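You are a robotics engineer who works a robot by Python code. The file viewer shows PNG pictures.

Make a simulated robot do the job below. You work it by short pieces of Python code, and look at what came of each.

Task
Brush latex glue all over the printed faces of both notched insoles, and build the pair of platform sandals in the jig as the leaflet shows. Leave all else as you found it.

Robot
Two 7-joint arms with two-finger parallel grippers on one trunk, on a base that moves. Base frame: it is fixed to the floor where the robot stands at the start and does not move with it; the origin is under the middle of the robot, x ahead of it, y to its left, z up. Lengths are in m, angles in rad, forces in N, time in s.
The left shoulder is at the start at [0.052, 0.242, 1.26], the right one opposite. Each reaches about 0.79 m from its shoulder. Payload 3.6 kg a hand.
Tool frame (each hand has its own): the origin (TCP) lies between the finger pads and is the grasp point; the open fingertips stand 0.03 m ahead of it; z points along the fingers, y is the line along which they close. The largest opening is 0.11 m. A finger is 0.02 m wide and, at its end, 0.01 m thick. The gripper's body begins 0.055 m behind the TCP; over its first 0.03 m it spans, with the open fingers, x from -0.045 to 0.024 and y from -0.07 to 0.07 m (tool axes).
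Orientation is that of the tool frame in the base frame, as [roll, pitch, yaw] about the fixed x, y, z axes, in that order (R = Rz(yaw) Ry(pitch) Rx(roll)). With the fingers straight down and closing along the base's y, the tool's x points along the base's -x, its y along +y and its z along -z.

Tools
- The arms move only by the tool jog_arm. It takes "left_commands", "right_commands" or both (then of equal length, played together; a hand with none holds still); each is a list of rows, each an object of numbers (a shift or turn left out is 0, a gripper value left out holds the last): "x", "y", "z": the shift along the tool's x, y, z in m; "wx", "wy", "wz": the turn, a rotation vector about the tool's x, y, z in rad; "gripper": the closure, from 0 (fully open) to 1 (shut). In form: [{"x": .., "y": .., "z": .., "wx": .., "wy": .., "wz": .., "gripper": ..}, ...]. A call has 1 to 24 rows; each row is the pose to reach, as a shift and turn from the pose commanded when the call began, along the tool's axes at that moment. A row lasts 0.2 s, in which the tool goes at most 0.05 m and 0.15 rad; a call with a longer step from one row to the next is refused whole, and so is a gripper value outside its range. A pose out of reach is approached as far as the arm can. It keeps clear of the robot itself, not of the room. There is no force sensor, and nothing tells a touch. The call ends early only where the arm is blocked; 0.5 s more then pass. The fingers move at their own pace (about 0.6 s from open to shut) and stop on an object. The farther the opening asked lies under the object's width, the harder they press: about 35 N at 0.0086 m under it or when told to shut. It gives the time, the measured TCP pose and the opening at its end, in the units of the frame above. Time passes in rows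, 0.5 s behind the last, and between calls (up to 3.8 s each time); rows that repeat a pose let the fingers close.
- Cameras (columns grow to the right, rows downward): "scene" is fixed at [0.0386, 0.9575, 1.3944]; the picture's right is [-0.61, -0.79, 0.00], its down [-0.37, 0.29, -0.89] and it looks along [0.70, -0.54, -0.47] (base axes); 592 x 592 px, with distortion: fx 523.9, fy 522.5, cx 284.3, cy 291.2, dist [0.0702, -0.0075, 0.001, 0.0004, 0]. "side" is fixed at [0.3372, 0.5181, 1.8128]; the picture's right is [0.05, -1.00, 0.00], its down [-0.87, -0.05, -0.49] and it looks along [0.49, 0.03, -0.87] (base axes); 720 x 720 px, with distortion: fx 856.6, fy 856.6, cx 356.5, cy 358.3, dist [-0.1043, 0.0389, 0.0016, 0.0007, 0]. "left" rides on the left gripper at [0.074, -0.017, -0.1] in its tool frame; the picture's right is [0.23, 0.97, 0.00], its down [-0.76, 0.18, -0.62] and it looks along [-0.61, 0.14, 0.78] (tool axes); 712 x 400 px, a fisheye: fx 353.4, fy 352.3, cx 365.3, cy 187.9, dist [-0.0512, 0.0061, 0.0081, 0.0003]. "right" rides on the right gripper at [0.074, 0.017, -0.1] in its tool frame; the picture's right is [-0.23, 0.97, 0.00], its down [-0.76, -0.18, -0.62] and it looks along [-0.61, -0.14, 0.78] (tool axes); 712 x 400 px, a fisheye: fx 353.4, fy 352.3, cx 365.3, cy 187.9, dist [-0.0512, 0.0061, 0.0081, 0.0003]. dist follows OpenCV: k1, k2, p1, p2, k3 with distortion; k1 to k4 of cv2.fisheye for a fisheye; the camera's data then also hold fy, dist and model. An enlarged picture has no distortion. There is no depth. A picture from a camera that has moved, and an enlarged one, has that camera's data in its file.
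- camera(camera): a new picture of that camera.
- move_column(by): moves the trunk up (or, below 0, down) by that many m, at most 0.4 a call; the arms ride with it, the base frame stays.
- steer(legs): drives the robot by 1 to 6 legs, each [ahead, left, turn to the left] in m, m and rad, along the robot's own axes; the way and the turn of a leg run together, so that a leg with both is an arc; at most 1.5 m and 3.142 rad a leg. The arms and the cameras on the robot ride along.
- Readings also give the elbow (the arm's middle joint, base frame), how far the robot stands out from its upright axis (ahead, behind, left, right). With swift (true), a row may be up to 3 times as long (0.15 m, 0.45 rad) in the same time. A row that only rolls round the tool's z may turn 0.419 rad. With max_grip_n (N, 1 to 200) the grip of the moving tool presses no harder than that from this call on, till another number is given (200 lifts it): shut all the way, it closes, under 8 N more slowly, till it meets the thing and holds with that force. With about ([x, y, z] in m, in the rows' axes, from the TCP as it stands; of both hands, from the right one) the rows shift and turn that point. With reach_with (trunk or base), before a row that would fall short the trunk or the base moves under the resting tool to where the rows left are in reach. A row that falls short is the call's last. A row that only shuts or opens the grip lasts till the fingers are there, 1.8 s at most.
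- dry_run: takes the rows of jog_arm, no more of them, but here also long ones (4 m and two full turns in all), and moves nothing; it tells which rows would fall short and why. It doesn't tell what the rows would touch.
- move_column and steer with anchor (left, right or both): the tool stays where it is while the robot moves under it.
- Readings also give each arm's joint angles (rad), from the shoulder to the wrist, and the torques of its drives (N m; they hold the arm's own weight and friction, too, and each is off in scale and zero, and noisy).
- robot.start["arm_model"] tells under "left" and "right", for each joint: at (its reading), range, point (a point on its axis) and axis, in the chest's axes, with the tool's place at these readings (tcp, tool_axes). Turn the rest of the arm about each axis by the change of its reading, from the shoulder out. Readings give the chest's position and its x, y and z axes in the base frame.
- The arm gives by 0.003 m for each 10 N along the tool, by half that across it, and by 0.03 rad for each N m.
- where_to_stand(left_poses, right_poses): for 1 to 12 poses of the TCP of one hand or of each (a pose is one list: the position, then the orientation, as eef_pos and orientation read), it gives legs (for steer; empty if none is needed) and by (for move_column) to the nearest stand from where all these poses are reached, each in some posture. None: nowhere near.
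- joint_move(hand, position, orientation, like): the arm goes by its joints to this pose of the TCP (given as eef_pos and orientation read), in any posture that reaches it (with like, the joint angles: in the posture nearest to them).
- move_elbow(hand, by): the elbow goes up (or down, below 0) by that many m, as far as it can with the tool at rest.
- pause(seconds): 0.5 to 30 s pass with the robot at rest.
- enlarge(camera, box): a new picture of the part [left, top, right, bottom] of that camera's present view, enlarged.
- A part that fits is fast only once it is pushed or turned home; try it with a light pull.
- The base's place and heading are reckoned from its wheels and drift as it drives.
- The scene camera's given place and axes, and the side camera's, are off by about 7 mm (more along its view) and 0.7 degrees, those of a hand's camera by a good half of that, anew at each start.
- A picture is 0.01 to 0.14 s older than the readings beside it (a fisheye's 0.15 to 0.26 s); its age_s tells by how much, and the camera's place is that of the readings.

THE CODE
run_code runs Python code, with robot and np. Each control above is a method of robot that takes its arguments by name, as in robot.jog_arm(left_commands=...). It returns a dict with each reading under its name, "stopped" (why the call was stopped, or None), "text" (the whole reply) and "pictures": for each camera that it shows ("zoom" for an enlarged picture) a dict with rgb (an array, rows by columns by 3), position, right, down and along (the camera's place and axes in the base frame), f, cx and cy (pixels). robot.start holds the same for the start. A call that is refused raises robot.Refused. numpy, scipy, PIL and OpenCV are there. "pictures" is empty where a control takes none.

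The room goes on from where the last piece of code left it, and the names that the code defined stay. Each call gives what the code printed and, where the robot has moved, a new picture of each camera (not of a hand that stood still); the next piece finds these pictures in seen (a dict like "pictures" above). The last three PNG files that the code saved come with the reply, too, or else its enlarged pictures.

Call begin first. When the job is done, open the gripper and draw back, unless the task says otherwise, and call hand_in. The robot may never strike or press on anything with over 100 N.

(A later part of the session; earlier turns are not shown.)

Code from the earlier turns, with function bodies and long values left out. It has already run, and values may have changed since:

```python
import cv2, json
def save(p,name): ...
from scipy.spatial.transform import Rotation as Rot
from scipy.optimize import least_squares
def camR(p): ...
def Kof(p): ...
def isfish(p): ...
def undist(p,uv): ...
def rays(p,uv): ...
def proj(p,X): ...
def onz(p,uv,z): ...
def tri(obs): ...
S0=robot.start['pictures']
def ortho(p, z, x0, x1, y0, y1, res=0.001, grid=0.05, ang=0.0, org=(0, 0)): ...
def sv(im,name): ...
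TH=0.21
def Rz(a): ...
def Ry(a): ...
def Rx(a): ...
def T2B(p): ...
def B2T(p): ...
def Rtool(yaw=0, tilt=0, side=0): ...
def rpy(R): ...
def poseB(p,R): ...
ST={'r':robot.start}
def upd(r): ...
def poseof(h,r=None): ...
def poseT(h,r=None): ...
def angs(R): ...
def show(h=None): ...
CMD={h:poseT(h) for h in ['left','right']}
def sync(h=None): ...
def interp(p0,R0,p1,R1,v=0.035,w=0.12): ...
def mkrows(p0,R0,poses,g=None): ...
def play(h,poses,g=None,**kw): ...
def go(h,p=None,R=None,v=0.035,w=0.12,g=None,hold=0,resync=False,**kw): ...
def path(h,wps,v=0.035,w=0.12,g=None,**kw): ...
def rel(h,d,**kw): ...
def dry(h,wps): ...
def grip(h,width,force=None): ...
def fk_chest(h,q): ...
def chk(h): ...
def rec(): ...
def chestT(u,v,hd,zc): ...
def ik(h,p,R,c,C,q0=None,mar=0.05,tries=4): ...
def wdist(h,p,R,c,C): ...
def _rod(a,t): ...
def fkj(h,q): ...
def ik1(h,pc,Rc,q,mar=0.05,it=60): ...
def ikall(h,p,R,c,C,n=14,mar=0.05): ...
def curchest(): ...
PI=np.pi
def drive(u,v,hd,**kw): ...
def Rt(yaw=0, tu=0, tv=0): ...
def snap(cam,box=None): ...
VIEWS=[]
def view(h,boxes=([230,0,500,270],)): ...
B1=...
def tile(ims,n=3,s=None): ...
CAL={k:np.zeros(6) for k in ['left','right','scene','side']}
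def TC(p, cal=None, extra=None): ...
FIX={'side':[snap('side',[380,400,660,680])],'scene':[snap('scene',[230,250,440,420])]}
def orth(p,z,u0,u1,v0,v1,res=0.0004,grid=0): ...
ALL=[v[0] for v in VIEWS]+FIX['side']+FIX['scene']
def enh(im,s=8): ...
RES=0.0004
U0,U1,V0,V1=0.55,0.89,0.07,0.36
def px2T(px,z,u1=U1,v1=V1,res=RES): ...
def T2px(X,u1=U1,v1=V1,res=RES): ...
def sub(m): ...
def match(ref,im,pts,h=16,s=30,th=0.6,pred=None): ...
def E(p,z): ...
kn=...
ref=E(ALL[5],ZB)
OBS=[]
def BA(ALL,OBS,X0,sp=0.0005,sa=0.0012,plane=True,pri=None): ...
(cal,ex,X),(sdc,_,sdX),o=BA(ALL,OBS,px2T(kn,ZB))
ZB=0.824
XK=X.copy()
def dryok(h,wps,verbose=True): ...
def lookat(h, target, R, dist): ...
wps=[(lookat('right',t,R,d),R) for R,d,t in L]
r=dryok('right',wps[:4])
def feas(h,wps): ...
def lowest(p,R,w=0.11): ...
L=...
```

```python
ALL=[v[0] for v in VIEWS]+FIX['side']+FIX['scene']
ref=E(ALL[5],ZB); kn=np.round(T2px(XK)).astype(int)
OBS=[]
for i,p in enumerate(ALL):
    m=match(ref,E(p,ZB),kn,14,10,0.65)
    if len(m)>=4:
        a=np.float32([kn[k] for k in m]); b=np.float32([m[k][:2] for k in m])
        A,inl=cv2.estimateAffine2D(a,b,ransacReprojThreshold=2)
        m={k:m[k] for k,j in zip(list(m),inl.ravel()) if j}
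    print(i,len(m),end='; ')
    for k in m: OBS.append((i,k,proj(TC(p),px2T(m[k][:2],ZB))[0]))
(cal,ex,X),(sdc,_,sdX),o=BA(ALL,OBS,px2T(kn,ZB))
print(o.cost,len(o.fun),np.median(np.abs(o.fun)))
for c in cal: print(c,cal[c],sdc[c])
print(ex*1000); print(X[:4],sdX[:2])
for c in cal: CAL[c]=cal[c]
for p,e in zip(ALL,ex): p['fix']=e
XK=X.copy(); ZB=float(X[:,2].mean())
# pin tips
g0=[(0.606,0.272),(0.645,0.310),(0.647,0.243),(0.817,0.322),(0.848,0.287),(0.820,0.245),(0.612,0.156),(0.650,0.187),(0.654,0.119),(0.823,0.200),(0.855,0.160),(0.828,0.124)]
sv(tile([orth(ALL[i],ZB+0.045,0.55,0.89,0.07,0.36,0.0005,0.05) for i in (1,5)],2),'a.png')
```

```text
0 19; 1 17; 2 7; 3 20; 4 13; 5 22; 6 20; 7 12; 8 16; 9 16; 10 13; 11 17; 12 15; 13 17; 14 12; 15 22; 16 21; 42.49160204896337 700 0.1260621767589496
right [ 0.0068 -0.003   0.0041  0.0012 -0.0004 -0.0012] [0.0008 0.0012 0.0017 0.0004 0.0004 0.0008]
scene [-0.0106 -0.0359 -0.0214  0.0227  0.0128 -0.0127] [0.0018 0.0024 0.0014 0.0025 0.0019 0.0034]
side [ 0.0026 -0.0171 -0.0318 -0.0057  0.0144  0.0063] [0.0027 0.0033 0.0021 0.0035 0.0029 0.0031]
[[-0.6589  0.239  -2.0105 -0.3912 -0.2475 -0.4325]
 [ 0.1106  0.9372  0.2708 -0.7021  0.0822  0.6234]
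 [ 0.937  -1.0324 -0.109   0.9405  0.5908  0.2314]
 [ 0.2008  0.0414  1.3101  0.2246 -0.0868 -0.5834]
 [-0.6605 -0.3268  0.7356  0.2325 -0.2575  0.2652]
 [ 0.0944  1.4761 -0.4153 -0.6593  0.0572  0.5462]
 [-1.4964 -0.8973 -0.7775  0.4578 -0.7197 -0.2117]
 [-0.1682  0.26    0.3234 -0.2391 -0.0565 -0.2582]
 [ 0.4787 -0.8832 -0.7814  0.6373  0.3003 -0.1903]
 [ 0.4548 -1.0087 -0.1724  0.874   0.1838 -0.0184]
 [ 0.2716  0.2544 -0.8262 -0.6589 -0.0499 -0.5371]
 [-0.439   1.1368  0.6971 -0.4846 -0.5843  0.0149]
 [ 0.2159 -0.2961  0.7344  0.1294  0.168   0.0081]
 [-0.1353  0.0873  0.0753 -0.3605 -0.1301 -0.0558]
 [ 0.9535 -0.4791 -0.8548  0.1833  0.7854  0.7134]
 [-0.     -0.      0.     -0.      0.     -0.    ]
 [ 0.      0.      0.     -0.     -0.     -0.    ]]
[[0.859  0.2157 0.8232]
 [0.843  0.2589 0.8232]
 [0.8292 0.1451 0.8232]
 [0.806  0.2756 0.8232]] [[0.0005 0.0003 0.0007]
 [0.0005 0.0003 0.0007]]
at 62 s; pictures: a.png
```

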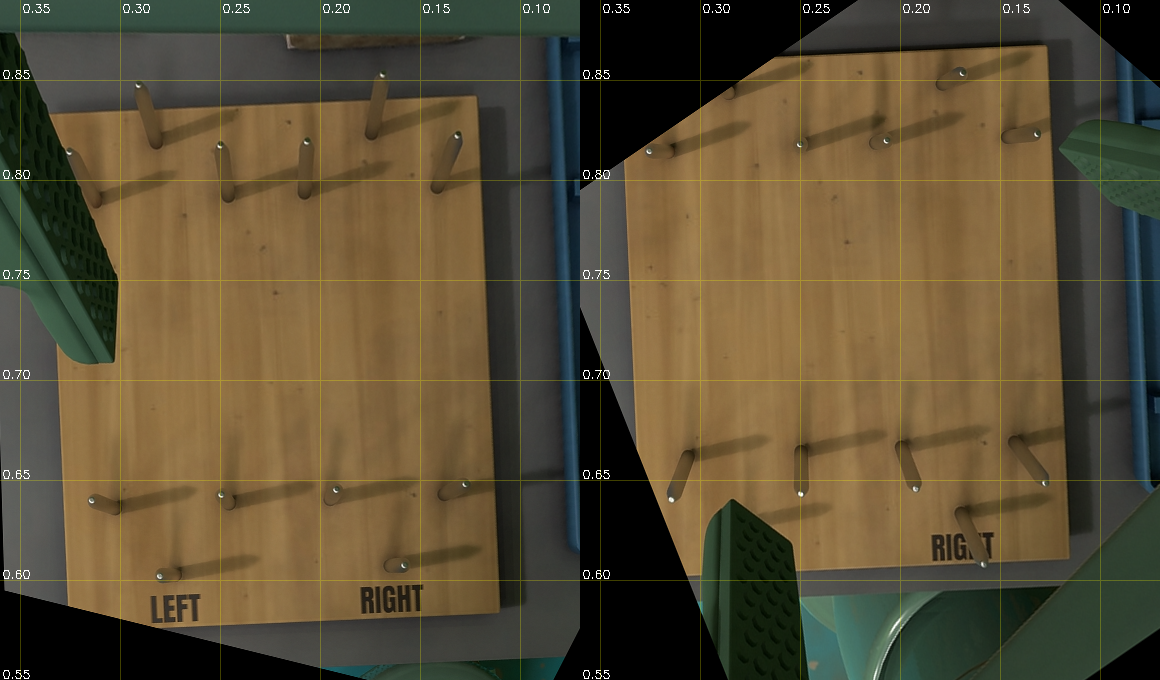

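```python
g0=[(0.602,0.280),(0.640,0.3145),(0.6425,0.2495),(0.8145,0.3255),(0.8475,0.291),(0.8175,0.250),(0.607,0.1585),(0.645,0.192),(0.648,0.1275),(0.8195,0.207),(0.853,0.169),(0.8225,0.1315)]
PINS=[]
for g in g0:
    obs=[]
    for p in ALL[:15]:
        q=TC(p); uv=proj(q,[g[0],g[1],0.868])[0]; x,y=np.round(uv).astype(int)
        if not(10<x<700 and 10<y<700): continue
        w=p['rgb'][y-7:y+8,x-7:x+8].astype(float); b=w[:,:,2]-0.35*w[:,:,0]
        if w[:,:,2].max()<150: continue
        m=np.clip(b-b.max()*0.55,0,None); yy,xx=np.mgrid[-7:8,-7:8]
        obs.append((q,(x+(m*xx).sum()/m.sum(),y+(m*yy).sum()/m.sum())))
    for _ in range(3):
        Xp,e=tri(obs); obs=[o_ for o_,ee in zip(obs,e) if ee<max(0.0006,np.median(e)*2)]
    PINS.append(Xp); print(Xp,len(obs),np.round(np.mean(e)*1000,2))
PINS=np.array(PINS)
pairs=[(0,6),(1,8),(2,7),(3,11),(4,10),(5,9)]
d=np.sum([PINS[a]-PINS[b] for a,b in pairs],0); dth=np.arctan2(-d[0],d[1]); 
mid=np.array([(PINS[a]+PINS[b])/2 for a,b in pairs]); print(dth, (mid@Rz(dth)))
```

```text
[0.6016 0.2809 0.867 ] 3 0.09
[0.6396 0.315  0.8672] 9 0.17
[0.6424 0.2501 0.8672] 11 0.17
[0.8141 0.3263 0.8673] 8 0.16
[0.8478 0.2917 0.8673] 7 0.14
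[0.8174 0.2507 0.8673] 13 0.13
[0.6071 0.1585 0.867 ] 7 0.19
[0.6449 0.1926 0.867 ] 12 0.13
[0.6478 0.1278 0.8671] 11 0.13
[0.8194 0.2074 0.8673] 14 0.09
[0.8531 0.1692 0.8674] 10 0.14
[0.8226 0.1319 0.8674] 11 0.12
0.043789423181638226 [[0.6134 0.193  0.867 ]
 [0.6528 0.193  0.8671]
 [0.6527 0.193  0.8671]
 [0.8276 0.193  0.8673]
 [0.8597 0.193  0.8674]
 [0.8276 0.193  0.8673]]
at 62 s; pictures: none, as the robot has not moved
```

```python
off=np.array([0.605-(mid@Rz(dth))[0,0],0.22-(mid@Rz(dth))[:,1].mean(),0])
def o2n(X): return np.array(X)@Rz(dth)+off
FIXPOSE={}
for c in ['scene','side']:
    q=TC(S0[c]|{'cam':c}); FIXPOSE[c]=(o2n(q['position']),Rz(-dth)@camR(q))
for p in ALL[:15]:
    q=TC(p); p['pose']=(o2n(q['position']),Rz(-dth)@camR(q))
PINS=o2n(PINS); XK=o2n(XK)
CMD={h:(o2n(CMD[h][0]),Rz(-dth)@CMD[h][1]) for h in CMD}
TH=TH+dth; RT=Rz(TH); OFF=off.copy()
def T2B(p): return RT@(np.array(p,float)-OFF)
def B2T(p): return np.array(p,float)@RT+OFF
def handpose(p):
    c=CAL[p['cam']]; R=RT.T@camR(p); U,_,V=np.linalg.svd(R); R=U@V
    return B2T(p['position'])+R@c[3:],R@Rot.from_rotvec(c[:3]).as_matrix()
def TC(p):
    t,R=FIXPOSE[p['cam']] if p['cam'] in FIXPOSE else p['pose']
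    q=dict(p); q['position']=t; q['right'],q['down'],q['along']=R.T; return q
def snap(cam,box=None):
    if box is not None:
        W,H={'left':(712,400),'right':(712,400),'scene':(592,592),'side':(720,720)}[cam]
        box=[int(np.clip(box[0],0,W)),int(np.clip(box[1],0,H)),int(np.clip(box[2],0,W)),int(np.clip(box[3],0,H))]
    p=robot.enlarge(camera=cam,box=box)['pictures']['zoom'] if box is not None else robot.camera(camera=cam)['pictures'][cam]
    p=dict(p); p['cam']=cam
    if cam in('left','right'): p['tool']=poseT(cam); p['pose']=handpose(p); p['w']=ST['r'][cam+'_gripper_width']
    return p
def zoomat(cam,X,pad=8):
    base=snap(cam); uv=proj(TC(base),X)
    lo=uv.min(0)-pad; hi=uv.max(0)+pad
    return snap(cam,[lo[0],lo[1],hi[0],hi[1]])
def boxpts(u0,u1,v0,v1,z0,z1=None): return np.array([[u,v,z] for u in(u0,(u0+u1)/2,u1) for v in(v0,(v0+v1)/2,v1) for z in(z0,z0 if z1 is None else z1)])
print(PINS); show()
REFJ=dict(p=ALL[5],XK=XK.copy())
SV={}
go('right',[0.70,0.15,1.02],Rt(-1.57,0,0))
for nm,t in [('n1',[0.735,-0.04,0.83]),('n2',[0.735,-0.17,0.83]),('n3',[0.735,-0.32,0.83])]:
    R=Rt(-PI+0.001,0.1,0); p=lookat('right',t,R,0.36); print(p)
    if feas('right',[(p,R)]):
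        go('right',p,R); robot.pause(seconds=0.5); SV[nm]=snap('right',B1); show('right')
sv(tile([v['rgb'] for v in SV.values()],3,0.7),'a.png')
```

```text
[[0.605  0.2813 0.867 ]
 [0.6444 0.3137 0.8672]
 [0.6444 0.2487 0.8672]
 [0.8192 0.3173 0.8673]
 [0.8513 0.2813 0.8673]
 [0.8192 0.2417 0.8673]
 [0.605  0.1587 0.867 ]
 [0.6443 0.1912 0.867 ]
 [0.6444 0.1263 0.8671]
 [0.8193 0.1983 0.8673]
 [0.8513 0.1587 0.8674]
 [0.8192 0.1227 0.8674]]
left p [0.1851 0.6099 1.0799] yaw/tilt/side [0.9643 0.292  0.0015] w 0.1099 elbow [-0.034  0.427  1.429] q [ 0.43  2.42 -0.7   2.33  2.08 -0.75  0.79] tau [ 3.41  8.57  3.62 -3.1   0.07  0.23  0.1 ]
right p [0.6842 0.2314 0.9875] yaw/tilt/side [-0.3215 -0.3846 -0.1137] w 0.1101 elbow [ 0.734 -0.051  1.238] q [ 1.83  0.56 -1.92  1.52 -1.48  1.54 -1.78] tau [15.8  -0.13  6.12 -0.35  0.32  0.31 -0.03]
t 62.0 base [0.2262 0.0458] 0.6512105768183618 out [0.584, 0.312, 0.544, 0.458] chest [0.2647 0.0731 1.2133] pitch 0.1253278311680654 trunk [-0.325, 0.438]
[ 0.7938 -0.0699  1.0584]
right p [ 0.7949 -0.0702  1.0588] yaw/tilt/side [-3.1366 -0.099  -0.0076] w 0.1101 elbow [ 0.65  -0.33   1.222] q [ 2.32  1.52 -2.09  2.08 -2.23  1.97  0.55] tau [ 6.21 -6.19  6.47 -0.38 -0.22  0.19 -0.06]
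[ 0.7938 -0.1999  1.0584]
right p [ 0.7943 -0.1985  1.0576] yaw/tilt/side [ 3.1392 -0.096  -0.0046] w 0.1101 elbow [ 0.57  -0.381  1.158] q [ 2.35  1.9  -1.93  2.05 -2.54  2.3  -0.03] tau [ 2.55 -7.33  6.25  1.01 -0.18  0.14 -0.03]
[ 0.7938 -0.3499  1.0584]
right p [ 0.7954 -0.3493  1.0585] yaw/tilt/side [ 3.1412 -0.097  -0.0046] w 0.1101 elbow [ 0.503 -0.407  1.17 ] q [ 2.    2.09 -1.56  1.76 -2.47  2.2  -0.47] tau [-1.32 -3.64  6.47  1.38 -0.13  0.13  0.02]
at 72 s; pictures: scene, right, side, a.png
```

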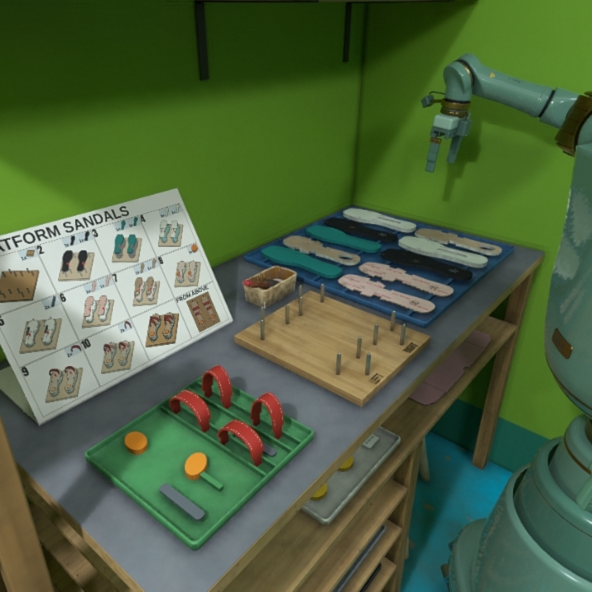

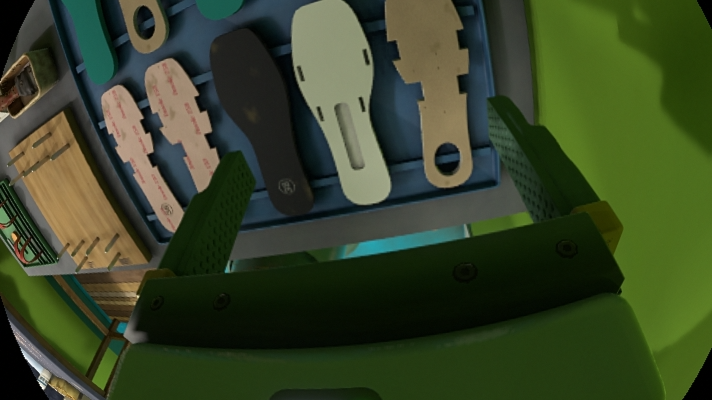

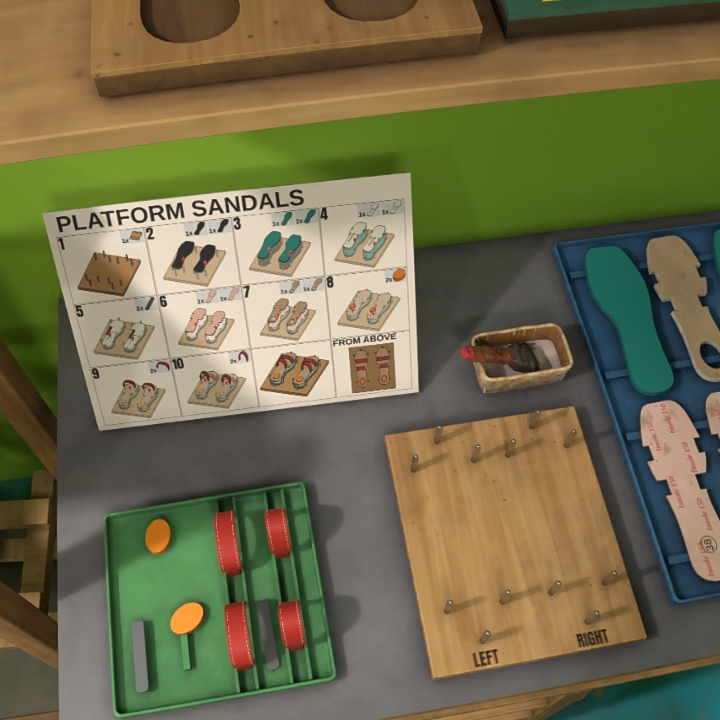

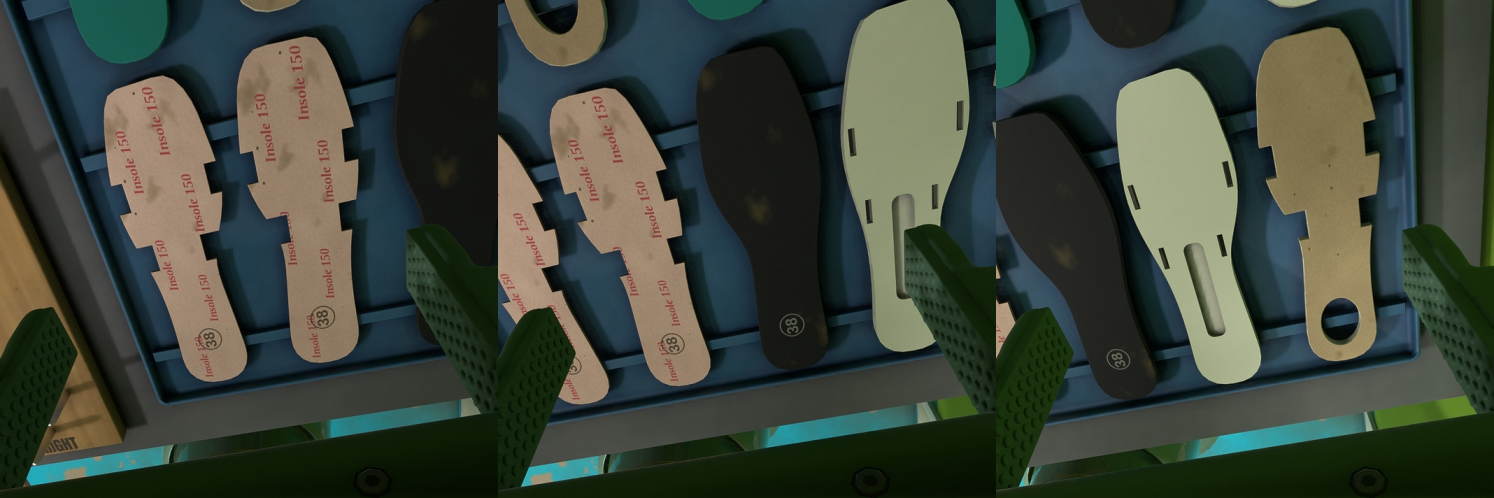

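```python
p=TC(snap('right'))
print(onz(p,[(527,10),(536,100),(538,130)],0.805))
for nm,t,tu in [('f3',[0.99,-0.32,0.83],0.45),('f2',[0.99,-0.17,0.83],0.45),('f1',[0.99,-0.04,0.83],0.45)]:
    R=Rt(-PI+0.001,tu,0); p=lookat('right',t,R,0.33); print(p)
    if feas('right',[(p,R)]):
        go('right',p,R); robot.pause(seconds=0.5); SV[nm]=snap('right',B1); show('right')
sv(tile([SV[k]['rgb'] for k in SV if k[0]=='f'],3,0.7),'a.png')
sv(tile([orth(SV[k],0.825,0.59,0.88,v-0.14,v+0.14,0.0006,0.05) for k,v in [('n1',-0.04),('n2',-0.18),('n3',-0.32)]],3),'b.png')
sv(tile([orth(SV[k],0.83,0.85,1.14,v-0.14,v+0.14,0.0006,0.05) for k,v in [('f1',-0.04),('f2',-0.18),('f3',-0.32)] if k in SV],3),'c.png')
```

```text
[[ 0.8171 -0.5239  0.805 ]
 [ 0.7107 -0.5249  0.805 ]
 [ 0.6716 -0.5265  0.805 ]]
[ 0.9669 -0.346   1.035 ]
right p [ 0.9685 -0.3448  1.0357] yaw/tilt/side [-3.1364 -0.449  -0.0041] w 0.1101 elbow [ 0.596 -0.365  1.178] q [ 2.37  1.78 -2.06  1.28 -2.25  1.48 -0.25] tau [ 3.85 -9.42  6.51  1.15 -0.15 -0.25  0.02]
[ 0.9669 -0.196   1.035 ]
right p [ 0.9686 -0.1953  1.0372] yaw/tilt/side [-3.1363 -0.45   -0.0023] w 0.1101 elbow [ 0.633 -0.343  1.206] q [ 2.31  1.6  -2.17  1.57 -2.27  1.44  0.26] tau [ 6.77 -7.86  6.97  0.19 -0.22 -0.15 -0.06]
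[ 0.9669 -0.066   1.035 ]
right p [ 0.9688 -0.0656  1.0344] yaw/tilt/side [-3.1391 -0.45   -0.0005] w 0.1101 elbow [ 0.69  -0.274  1.245] q [ 2.15  1.29 -2.16  1.59 -2.22  1.37  0.63] tau [10.76 -4.24  7.21 -0.45 -0.44 -0.03 -0.08]
at 78 s; pictures: scene, right, side, a.png, b.png, c.png
```

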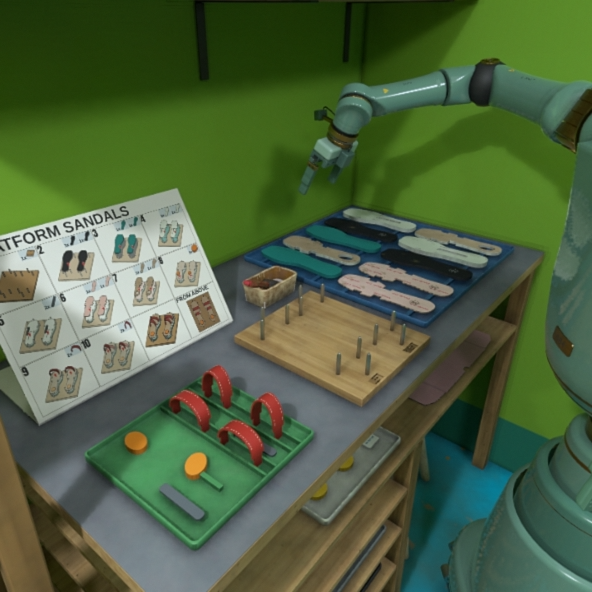

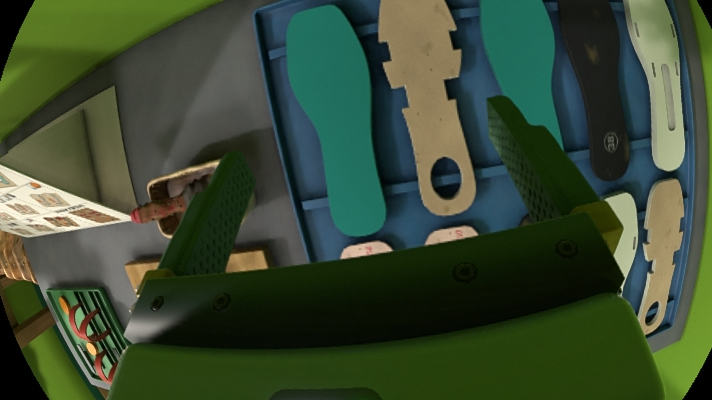

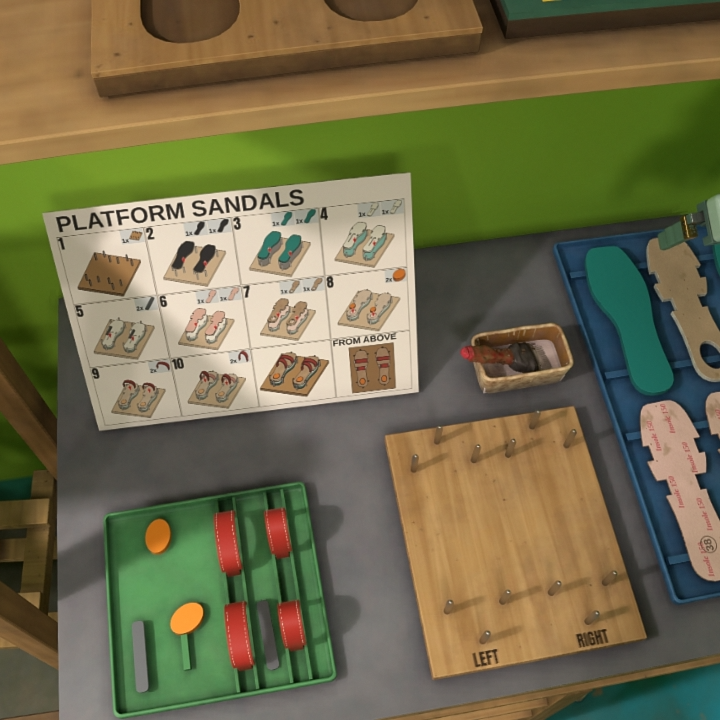

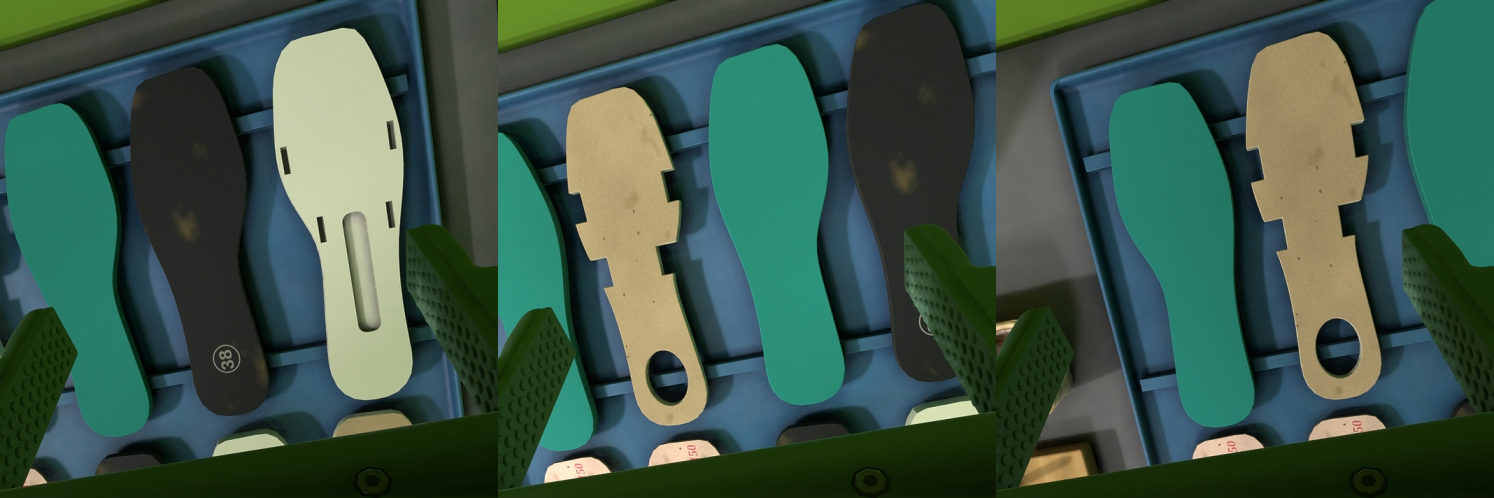

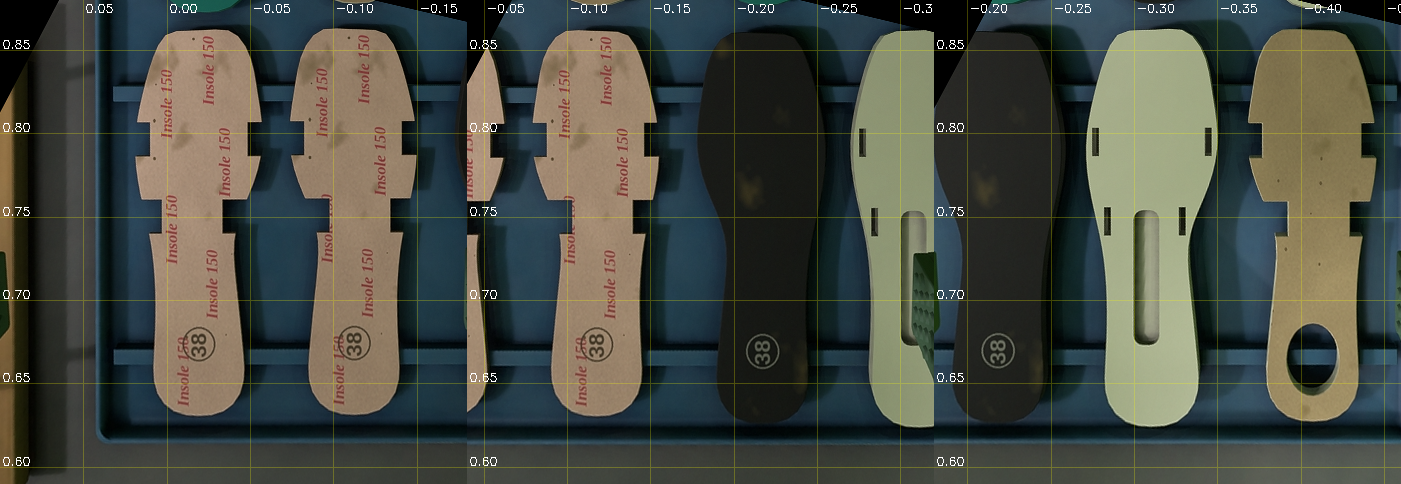

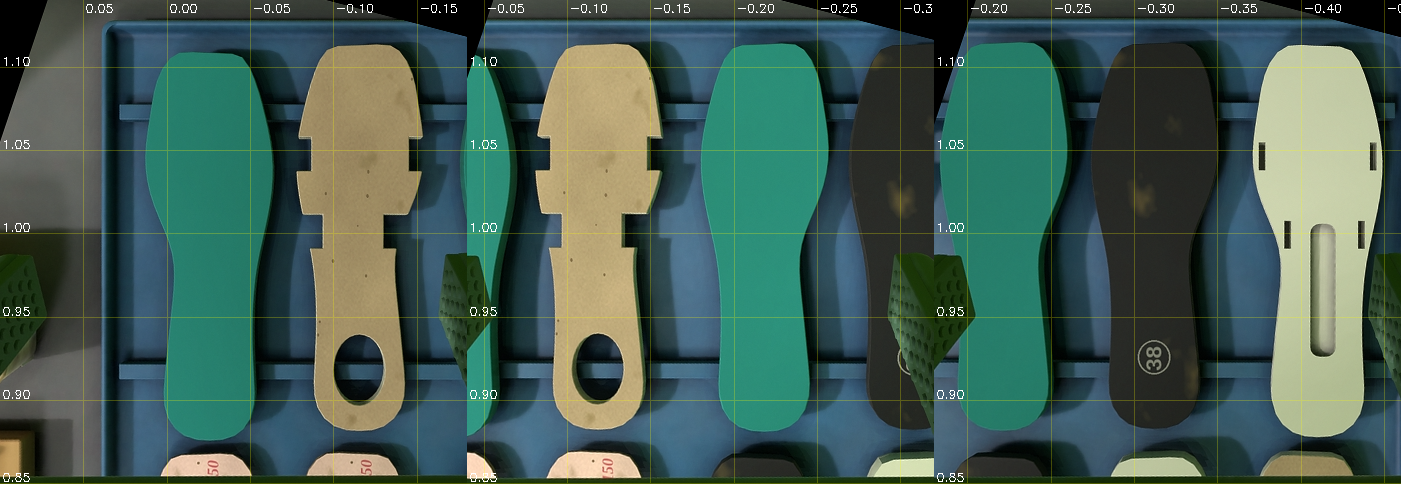

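```python
def zscan(pa,pb,u,v,du,dv,zs=np.arange(0.80,0.85,0.0005),res=0.0004):
    sc=[]
    for z_ in zs:
        a=enh(orth(pa,z_,u-du,u+du,v-dv,v+dv,res),6); b=enh(orth(pb,z_,u-du,u+du,v-dv,v+dv,res),6)
        a-=a.mean(); b-=b.mean(); sc.append((a*b).sum()/np.sqrt((a*a).sum()*(b*b).sum()+1e-12))
    k=int(np.argmax(sc)); return round(float(zs[k]),4),round(float(sc[k]),2)
print('pink',zscan(SV['n1'],SV['n2'],0.81,-0.112,0.025,0.02),zscan(SV['n1'],SV['n2'],0.675,-0.112,0.025,0.018))
print('black',zscan(SV['n2'],SV['n3'],0.67,-0.216,0.013,0.013),zscan(SV['f2'],SV['f3'],1.02,-0.30,0.015,0.015))
print('white',zscan(SV['n2'],SV['n3'],0.795,-0.286,0.015,0.007))
print('tan',zscan(SV['f1'],SV['f2'],1.03,-0.115,0.02,0.02))
print('teal',zscan(SV['f2'],SV['f3'],1.05,-0.183,0.03,0.008))
print('rail',zscan(SV['n1'],ALL[7],0.824,0.030,0.008,0.006),zscan(SV['f1'],SV['f2'],0.918,-0.165,0.008,0.008))
TV={}
for nm,R,t,d in [('a',Rt(-PI+0.001,0.45,0.1),[0.95,0.13,0.84],0.26),('b',Rt(-2.2,0.3,0.2),[0.94,0.14,0.84],0.25),('c',Rt(-1.57,0.35,0.0),[0.94,0.13,0.84],0.24)]:
    p=lookat('right',t,R,d); print(p,lowest(p,R))
    if lowest(p,R)>0.915 and feas('right',[(p,R)]):
        go('right',p,R); robot.pause(seconds=0.5); TV[nm]=zoomat('right',boxpts(0.90,0.98,0.07,0.23,0.81,0.88)); show('right')
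for k,n in zip(TV,'abc'): save(TV[k],n+'.png')
```

```text
pink (0.811, 0.12) (0.8105, 0.55)
black (0.8225, 0.89) (0.821, 0.93)
white (0.826, 0.85)
tan (0.818, 0.81)
teal (0.813, 0.25)
rail (0.8065, 0.84) (0.807, 0.83)
[0.9269 0.0997 0.9732] 0.9353270607492357
right p [0.9285 0.1005 0.9745] yaw/tilt/side [-3.1385 -0.4495 -0.1015] w 0.1101 elbow [ 0.732 -0.168  1.235] q [ 1.88  0.93 -2.06  1.58 -2.25  1.22  1.13] tau [13.69 -0.4   6.35 -0.5  -0.44 -0.12 -0.01]
[0.9347 0.1325 0.9684] 0.9291081019320602
right p [0.9364 0.1323 0.97  ] yaw/tilt/side [-2.246  -0.3444  0.1164] w 0.1101 elbow [ 0.737 -0.138  1.241] q [ 1.91  0.83 -2.12  1.39 -1.88  1.07  0.04] tau [15.85 -0.55  6.2  -1.38 -0.21 -0.05 -0.06]
[0.9142 0.1595 0.9522] 0.9010633469120818
at 84 s; pictures: scene, right, side, a.png, b.png
```

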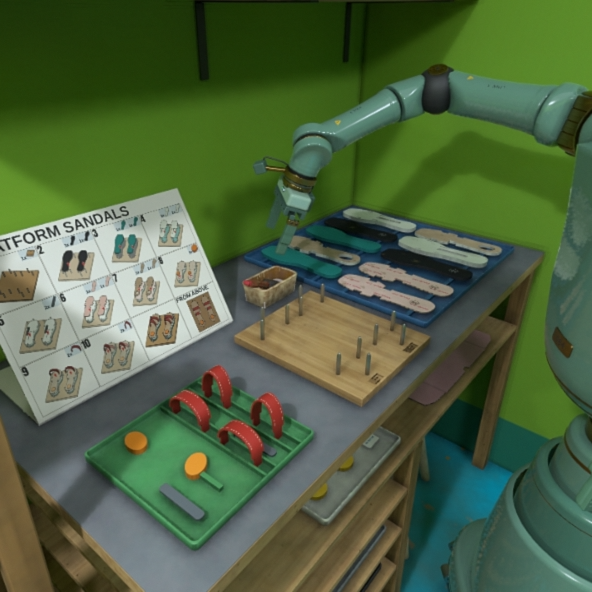

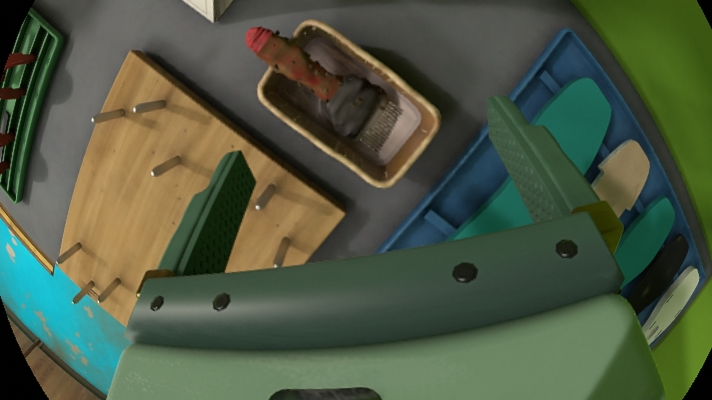

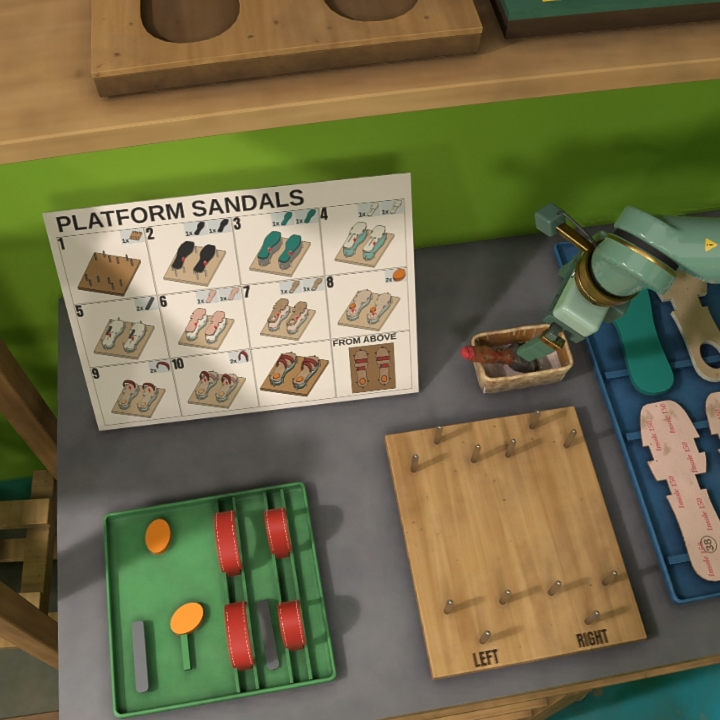

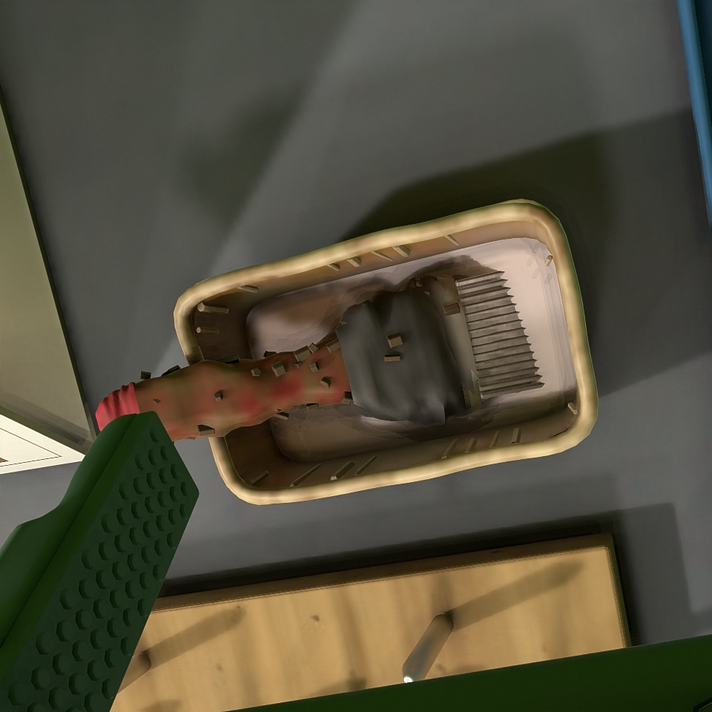

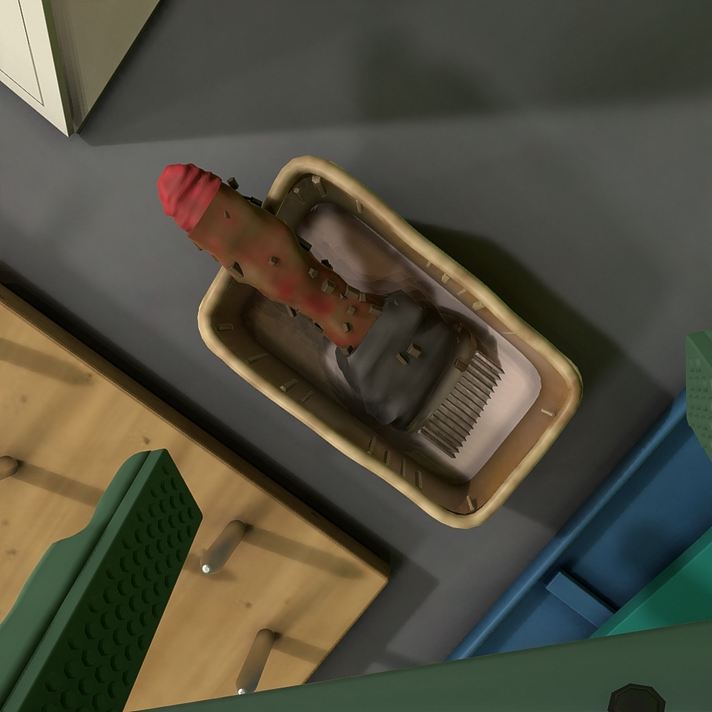

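```python
A_,B_=TC(TV['a']),TC(TV['b'])
for n,a,b in [('crumb1',(157,407),(227,214)),('crumb2',(220,396),(274,260)),('crumb3',(325,383),(347,327)),('fer1',(394,341),(414,350)),('fer2',(393,358),(403,359)),('br far',(503,271),(504,370)),('br near',(544,387),(455,459)),('red edge',(135,386),(221,181)),('leaflet corner',(84,461),(71,138)),('jig corner',(611,546),(388,583))]:
    print(n,*tri([(A_,a),(B_,b)]))
go('right',[0.85,0.02,1.0],Rt(-2.0,0.1,0))
TV['side']=zoomat('side',boxpts(0.90,0.98,0.07,0.23,0.80,0.88)); TV['scene']=zoomat('scene',boxpts(0.90,0.98,0.07,0.23,0.80,0.88))
save(TV['side'],'a.png'); save(TV['scene'],'b.png')
sv(tile([orth(TV[k],z_,0.88,1.0,0.05,0.24,0.0004,0.02) for z_ in (0.848,0.86) for k in ['a','b','side']],3),'c.png')
```

```text
crumb1 [0.9492 0.2114 0.8709] [0.0011888671817642715, 0.0011888671817641542]
crumb2 [0.9477 0.1951 0.8633] [0.00042747054057939033, 0.00042747054057951767]
crumb3 [0.9448 0.1668 0.851 ] [0.00042596128836156145, 0.0004259612883619268]
fer1 [0.9526 0.1447 0.8444] [0.0003058076829146057, 0.0003058076829144055]
fer2 [0.9479 0.1459 0.8454] [0.0004136921146649582, 0.0004136921146649037]
br far [0.967  0.112  0.8192] [0.00047839890877377666, 0.00047839890877382735]
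br near [0.929  0.1056 0.8226] [0.0006079022289429297, 0.0006079022289429898]
red edge [0.9558 0.2181 0.8687] [0.0006056557408683744, 0.0006056557408683254]
leaflet corner [0.9343 0.2768 0.8234] [0.0007145138140468114, 0.0007145138140468933]
jig corner [0.8718 0.0939 0.8202] [0.00026481934609047563, 0.00026481934609070944]
at 85 s; pictures: scene, right, side, a.png, b.png, c.png
```

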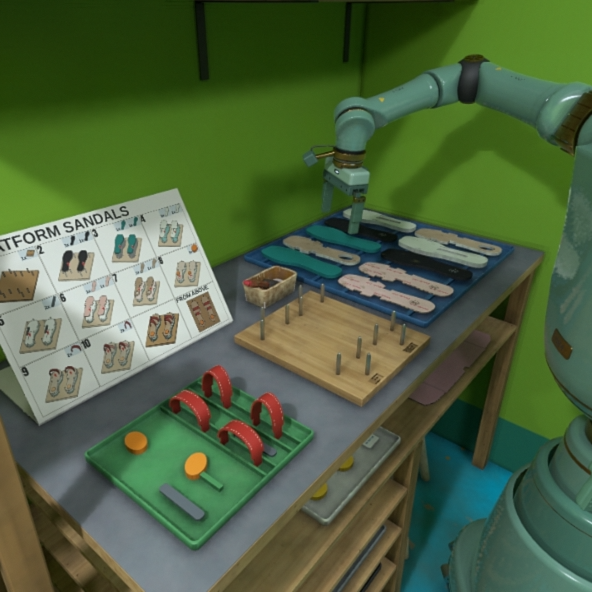

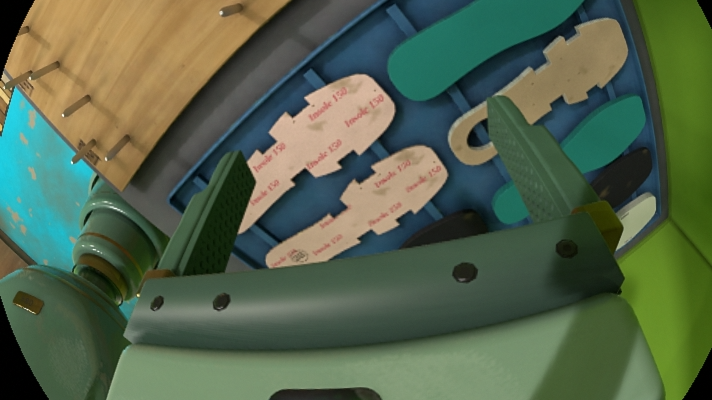

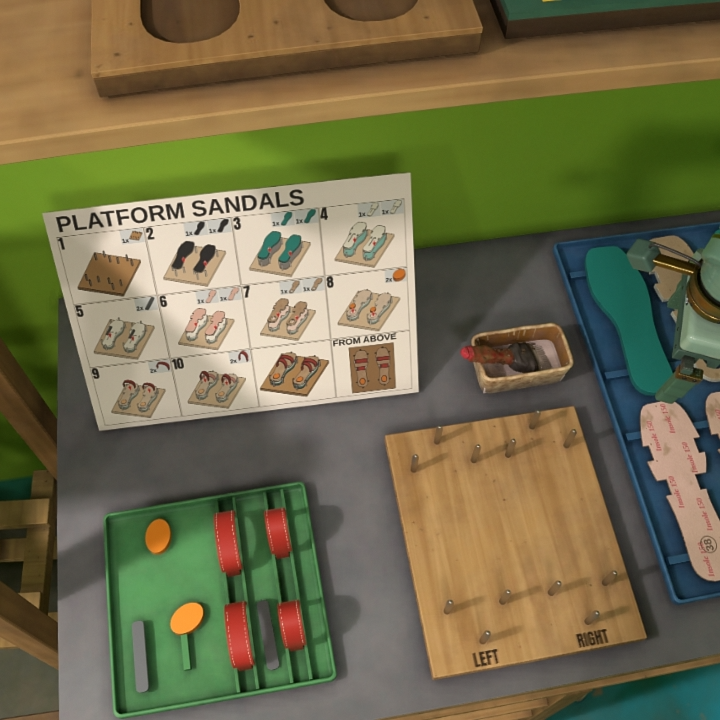

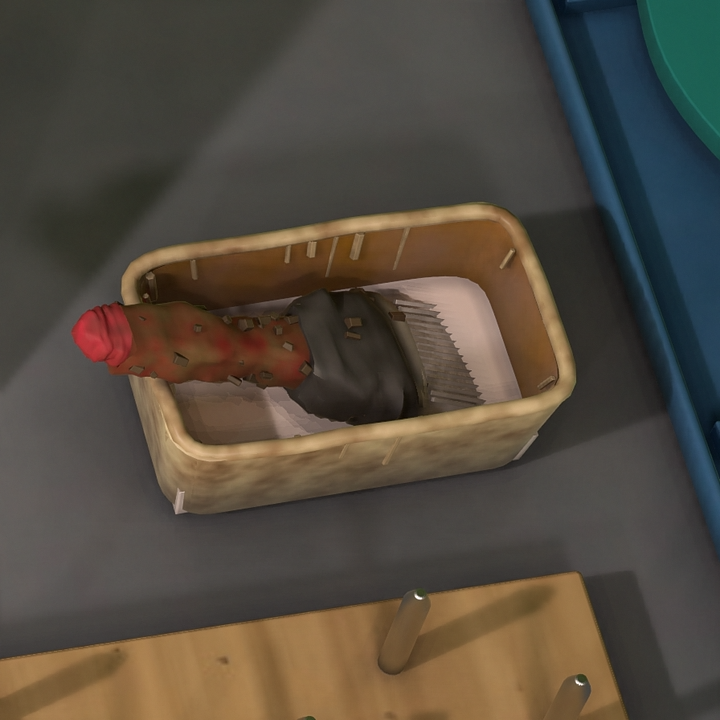

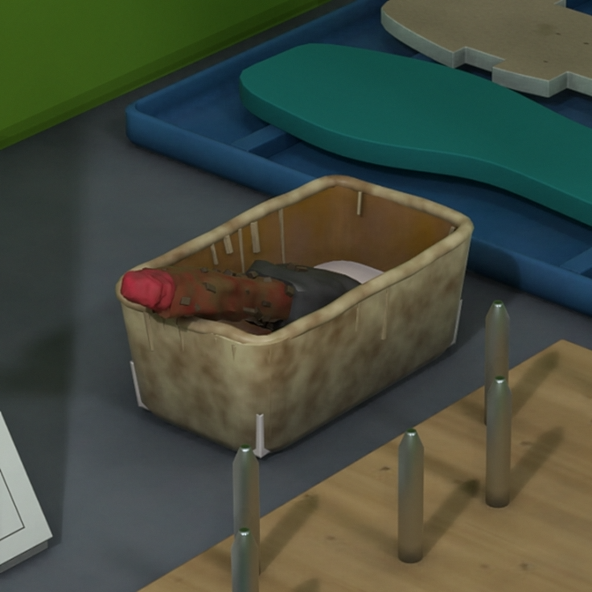

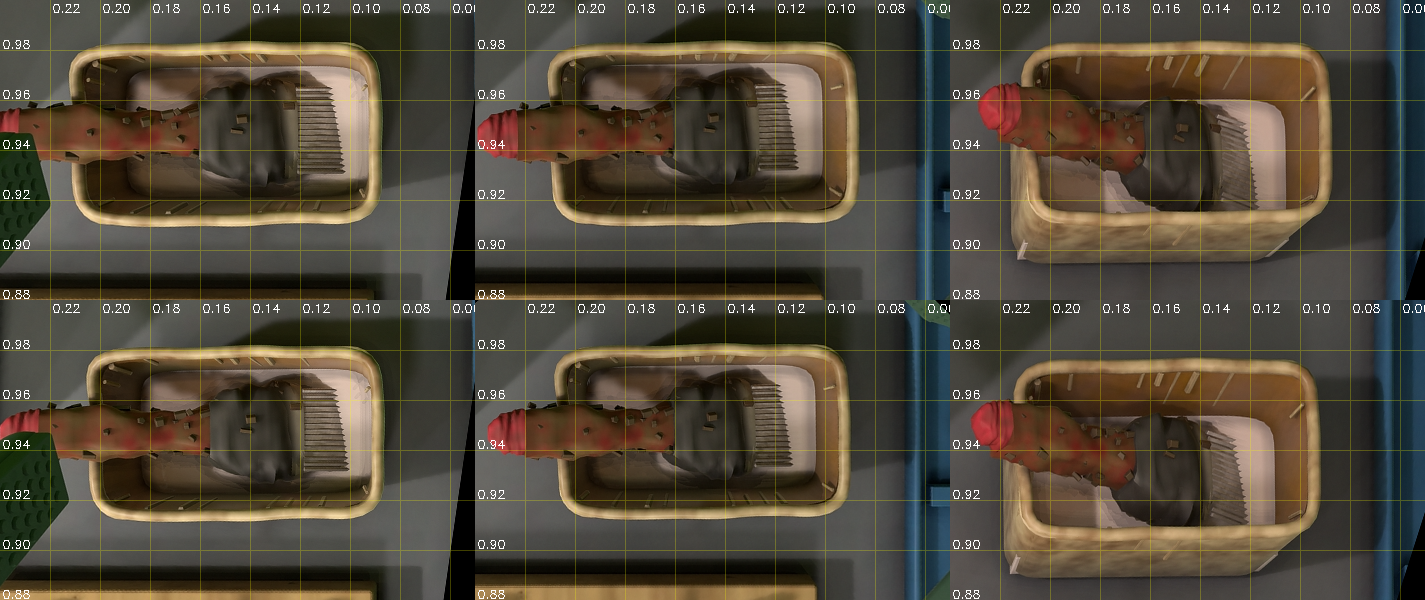

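```python
ZP=0.8672
def tips(p):
    im=p['rgb'].astype(np.float32); b=im[:,:,2]-0.35*im[:,:,0]
    s=cv2.GaussianBlur(b,(0,0),1.3)-cv2.GaussianBlur(b,(0,0),5)
    mx=cv2.dilate(s,np.ones((13,13))); ys,xs=np.where((s==mx)&(s>14)&(cv2.dilate(im[:,:,2],np.ones((5,5)))>130)); out=[]
    yy,xx=np.mgrid[-6:7,-6:7]
    for x,y in zip(xs,ys):
        if 7<x<im.shape[1]-8 and 7<y<im.shape[0]-8:
            w=b[y-6:y+7,x-6:x+7]; m=np.clip(w-w.max()*0.55,0,None)
            out.append((x+(m*xx).sum()/m.sum(),y+(m*yy).sum()/m.sum()))
    return np.array(out)
def rigid(A,B):
    ca,cb=A.mean(0),B.mean(0); a,b=A-ca,B-cb
    th=np.arctan2((a[:,0]*b[:,1]-a[:,1]*b[:,0]).sum(),(a*b).sum()); R=Rz(th)[:2,:2]
    return th,cb-R@ca
def pinfit(p,rad=0.035,dth=0.07):
    C=onz(TC(p),tips(p),ZP)[:,:2]; P=PINS[:,:2]; best=(0,)
    for th in np.arange(-dth,dth+1e-9,0.005):
        c0=P.mean(0); Cr=(C-c0)@Rz(th)[:2,:2].T+c0
        D=(P[None]-Cr[:,None]); idx=np.argwhere(np.linalg.norm(D,axis=2)<rad)
        for i,j in idx:
            e=np.linalg.norm(D-D[i,j],axis=2); ok=e.min(0)<0.0016; sc=ok.sum()-e.min(0)[ok].mean()*300
            if sc>best[0]: best=(sc,e.argmin(0)[ok],np.where(ok)[0])
    A,B=C[best[1]],P[best[2]]; th,t=rigid(A,B); res=A@Rz(th)[:2,:2].T+t-B
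    print('pins',len(A),'dth %.4f'%th,'shift at jig',(Rz(th)[:2,:2]@P.mean(0)+t-P.mean(0)),'rms %.5f'%np.sqrt((res**2).mean()))
    return A,B
def applyreg(th,t):
    global TH,RT,OFF
    R=Rz(th); t=np.r_[t,0]; TH-=th; RT=Rz(TH); OFF=R@OFF+t
    for h in CMD: CMD[h]=(R@CMD[h][0]+t,R@CMD[h][1])
def register(poses,h='right',rad=0.035):
    As,Bs=[],[]
    for p_,R_ in poses:
        go(h,p_,R_); upd(robot.pause(seconds=0.5)); p=snap(h,B1); ST['reg']=p
        A,B=pinfit(p,rad); As.append(A); Bs.append(B)
    th,t=rigid(np.vstack(As),np.vstack(Bs)); applyreg(th,t)
def drive(u,v,hd,**kw):
    x,y,h=ST['r']['robot x, y, heading']; d=Rz(h).T@(T2B([u,v,0])-[x,y,0])
    legs=[]
    if np.hypot(d[0],d[1])>0.004: legs.append([float(d[0]),float(d[1]),0.])
    if hd is not None and abs(hd+TH-h)>0.01: legs.append([0.,0.,float(hd+TH-h)])
    r=upd(robot.steer(legs=legs,**kw)); sync(); return r
_=pinfit(ALL[5]); _=pinfit(ALL[1])
go('right',[0.76,0.03,1.04],Rt(-2.3,0.1,0))
upd(robot.move_elbow(hand='left',by=-0.2)); sync('left')
drive(0.226,0.21,None); show()
register([([0.76,0.22,1.06],Rt(-2.3,0.15,0.1)),([0.76,0.20,1.06],Rt(-PI+.001,0.15,0.0))]); show()
```

```text
pins 10 dth -0.0002 shift at jig [-0.0001 -0.    ] rms 0.00014
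pins 12 dth 0.0003 shift at jig [-0.  0.] rms 0.00010
left p [0.1843 0.7772 1.0801] yaw/tilt/side [0.9661 0.294  0.0044] w 0.1099 elbow [-0.118  0.636  1.231] q [ 1.56  1.93 -1.27  2.33  2.06 -1.74  1.26] tau [ 2.55  1.02  5.8  -0.66 -0.12  0.12  0.15]
right p [0.7623 0.1965 1.0411] yaw/tilt/side [-2.3017 -0.0702  0.0754] w 0.1101 elbow [ 0.699 -0.088  1.264] q [ 2.22  1.2  -2.1   2.12 -2.07  1.72  0.16] tau [ 9.13 -3.39  6.23 -0.42 -0.12 -0.03 -0.06]
t 90.0 base [0.2249 0.2144] 0.6572105768183618 out [0.505, 0.288, 0.608, 0.598] chest [0.2646 0.2407 1.2134] pitch 0.1250254653442901 trunk [-0.326, 0.437]
pins 9 dth 0.0016 shift at jig [-0.0014 -0.0009] rms 0.00034
pins 11 dth -0.0010 shift at jig [-0.0005 -0.0006] rms 0.00014
left p [0.1842 0.7771 1.0793] yaw/tilt/side [0.9658 0.293  0.0044] w 0.1099 elbow [-0.12   0.636  1.234] q [ 1.56  1.93 -1.29  2.33  2.05 -1.72  1.25] tau [ 2.72  1.07  5.7  -0.58 -0.01  0.17  0.1 ]
right p [0.7578 0.1986 1.0587] yaw/tilt/side [-3.1408 -0.149   0.0006] w 0.1101 elbow [ 0.694 -0.085  1.263] q [ 2.15  1.21 -1.98  2.15 -2.15  1.81  1.  ] tau [ 9.64 -3.21  5.98 -0.47 -0.17  0.09 -0.03]
t 93.4 base [0.224  0.2135] 0.6568664597519351 out [0.471, 0.288, 0.609, 0.595] chest [0.2619 0.2392 1.2154] pitch 0.12250619422765564 trunk [-0.326, 0.437]
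at 93 s; pictures: scene, right, left, side, 155_zoom.png, 158_zoom.png
```

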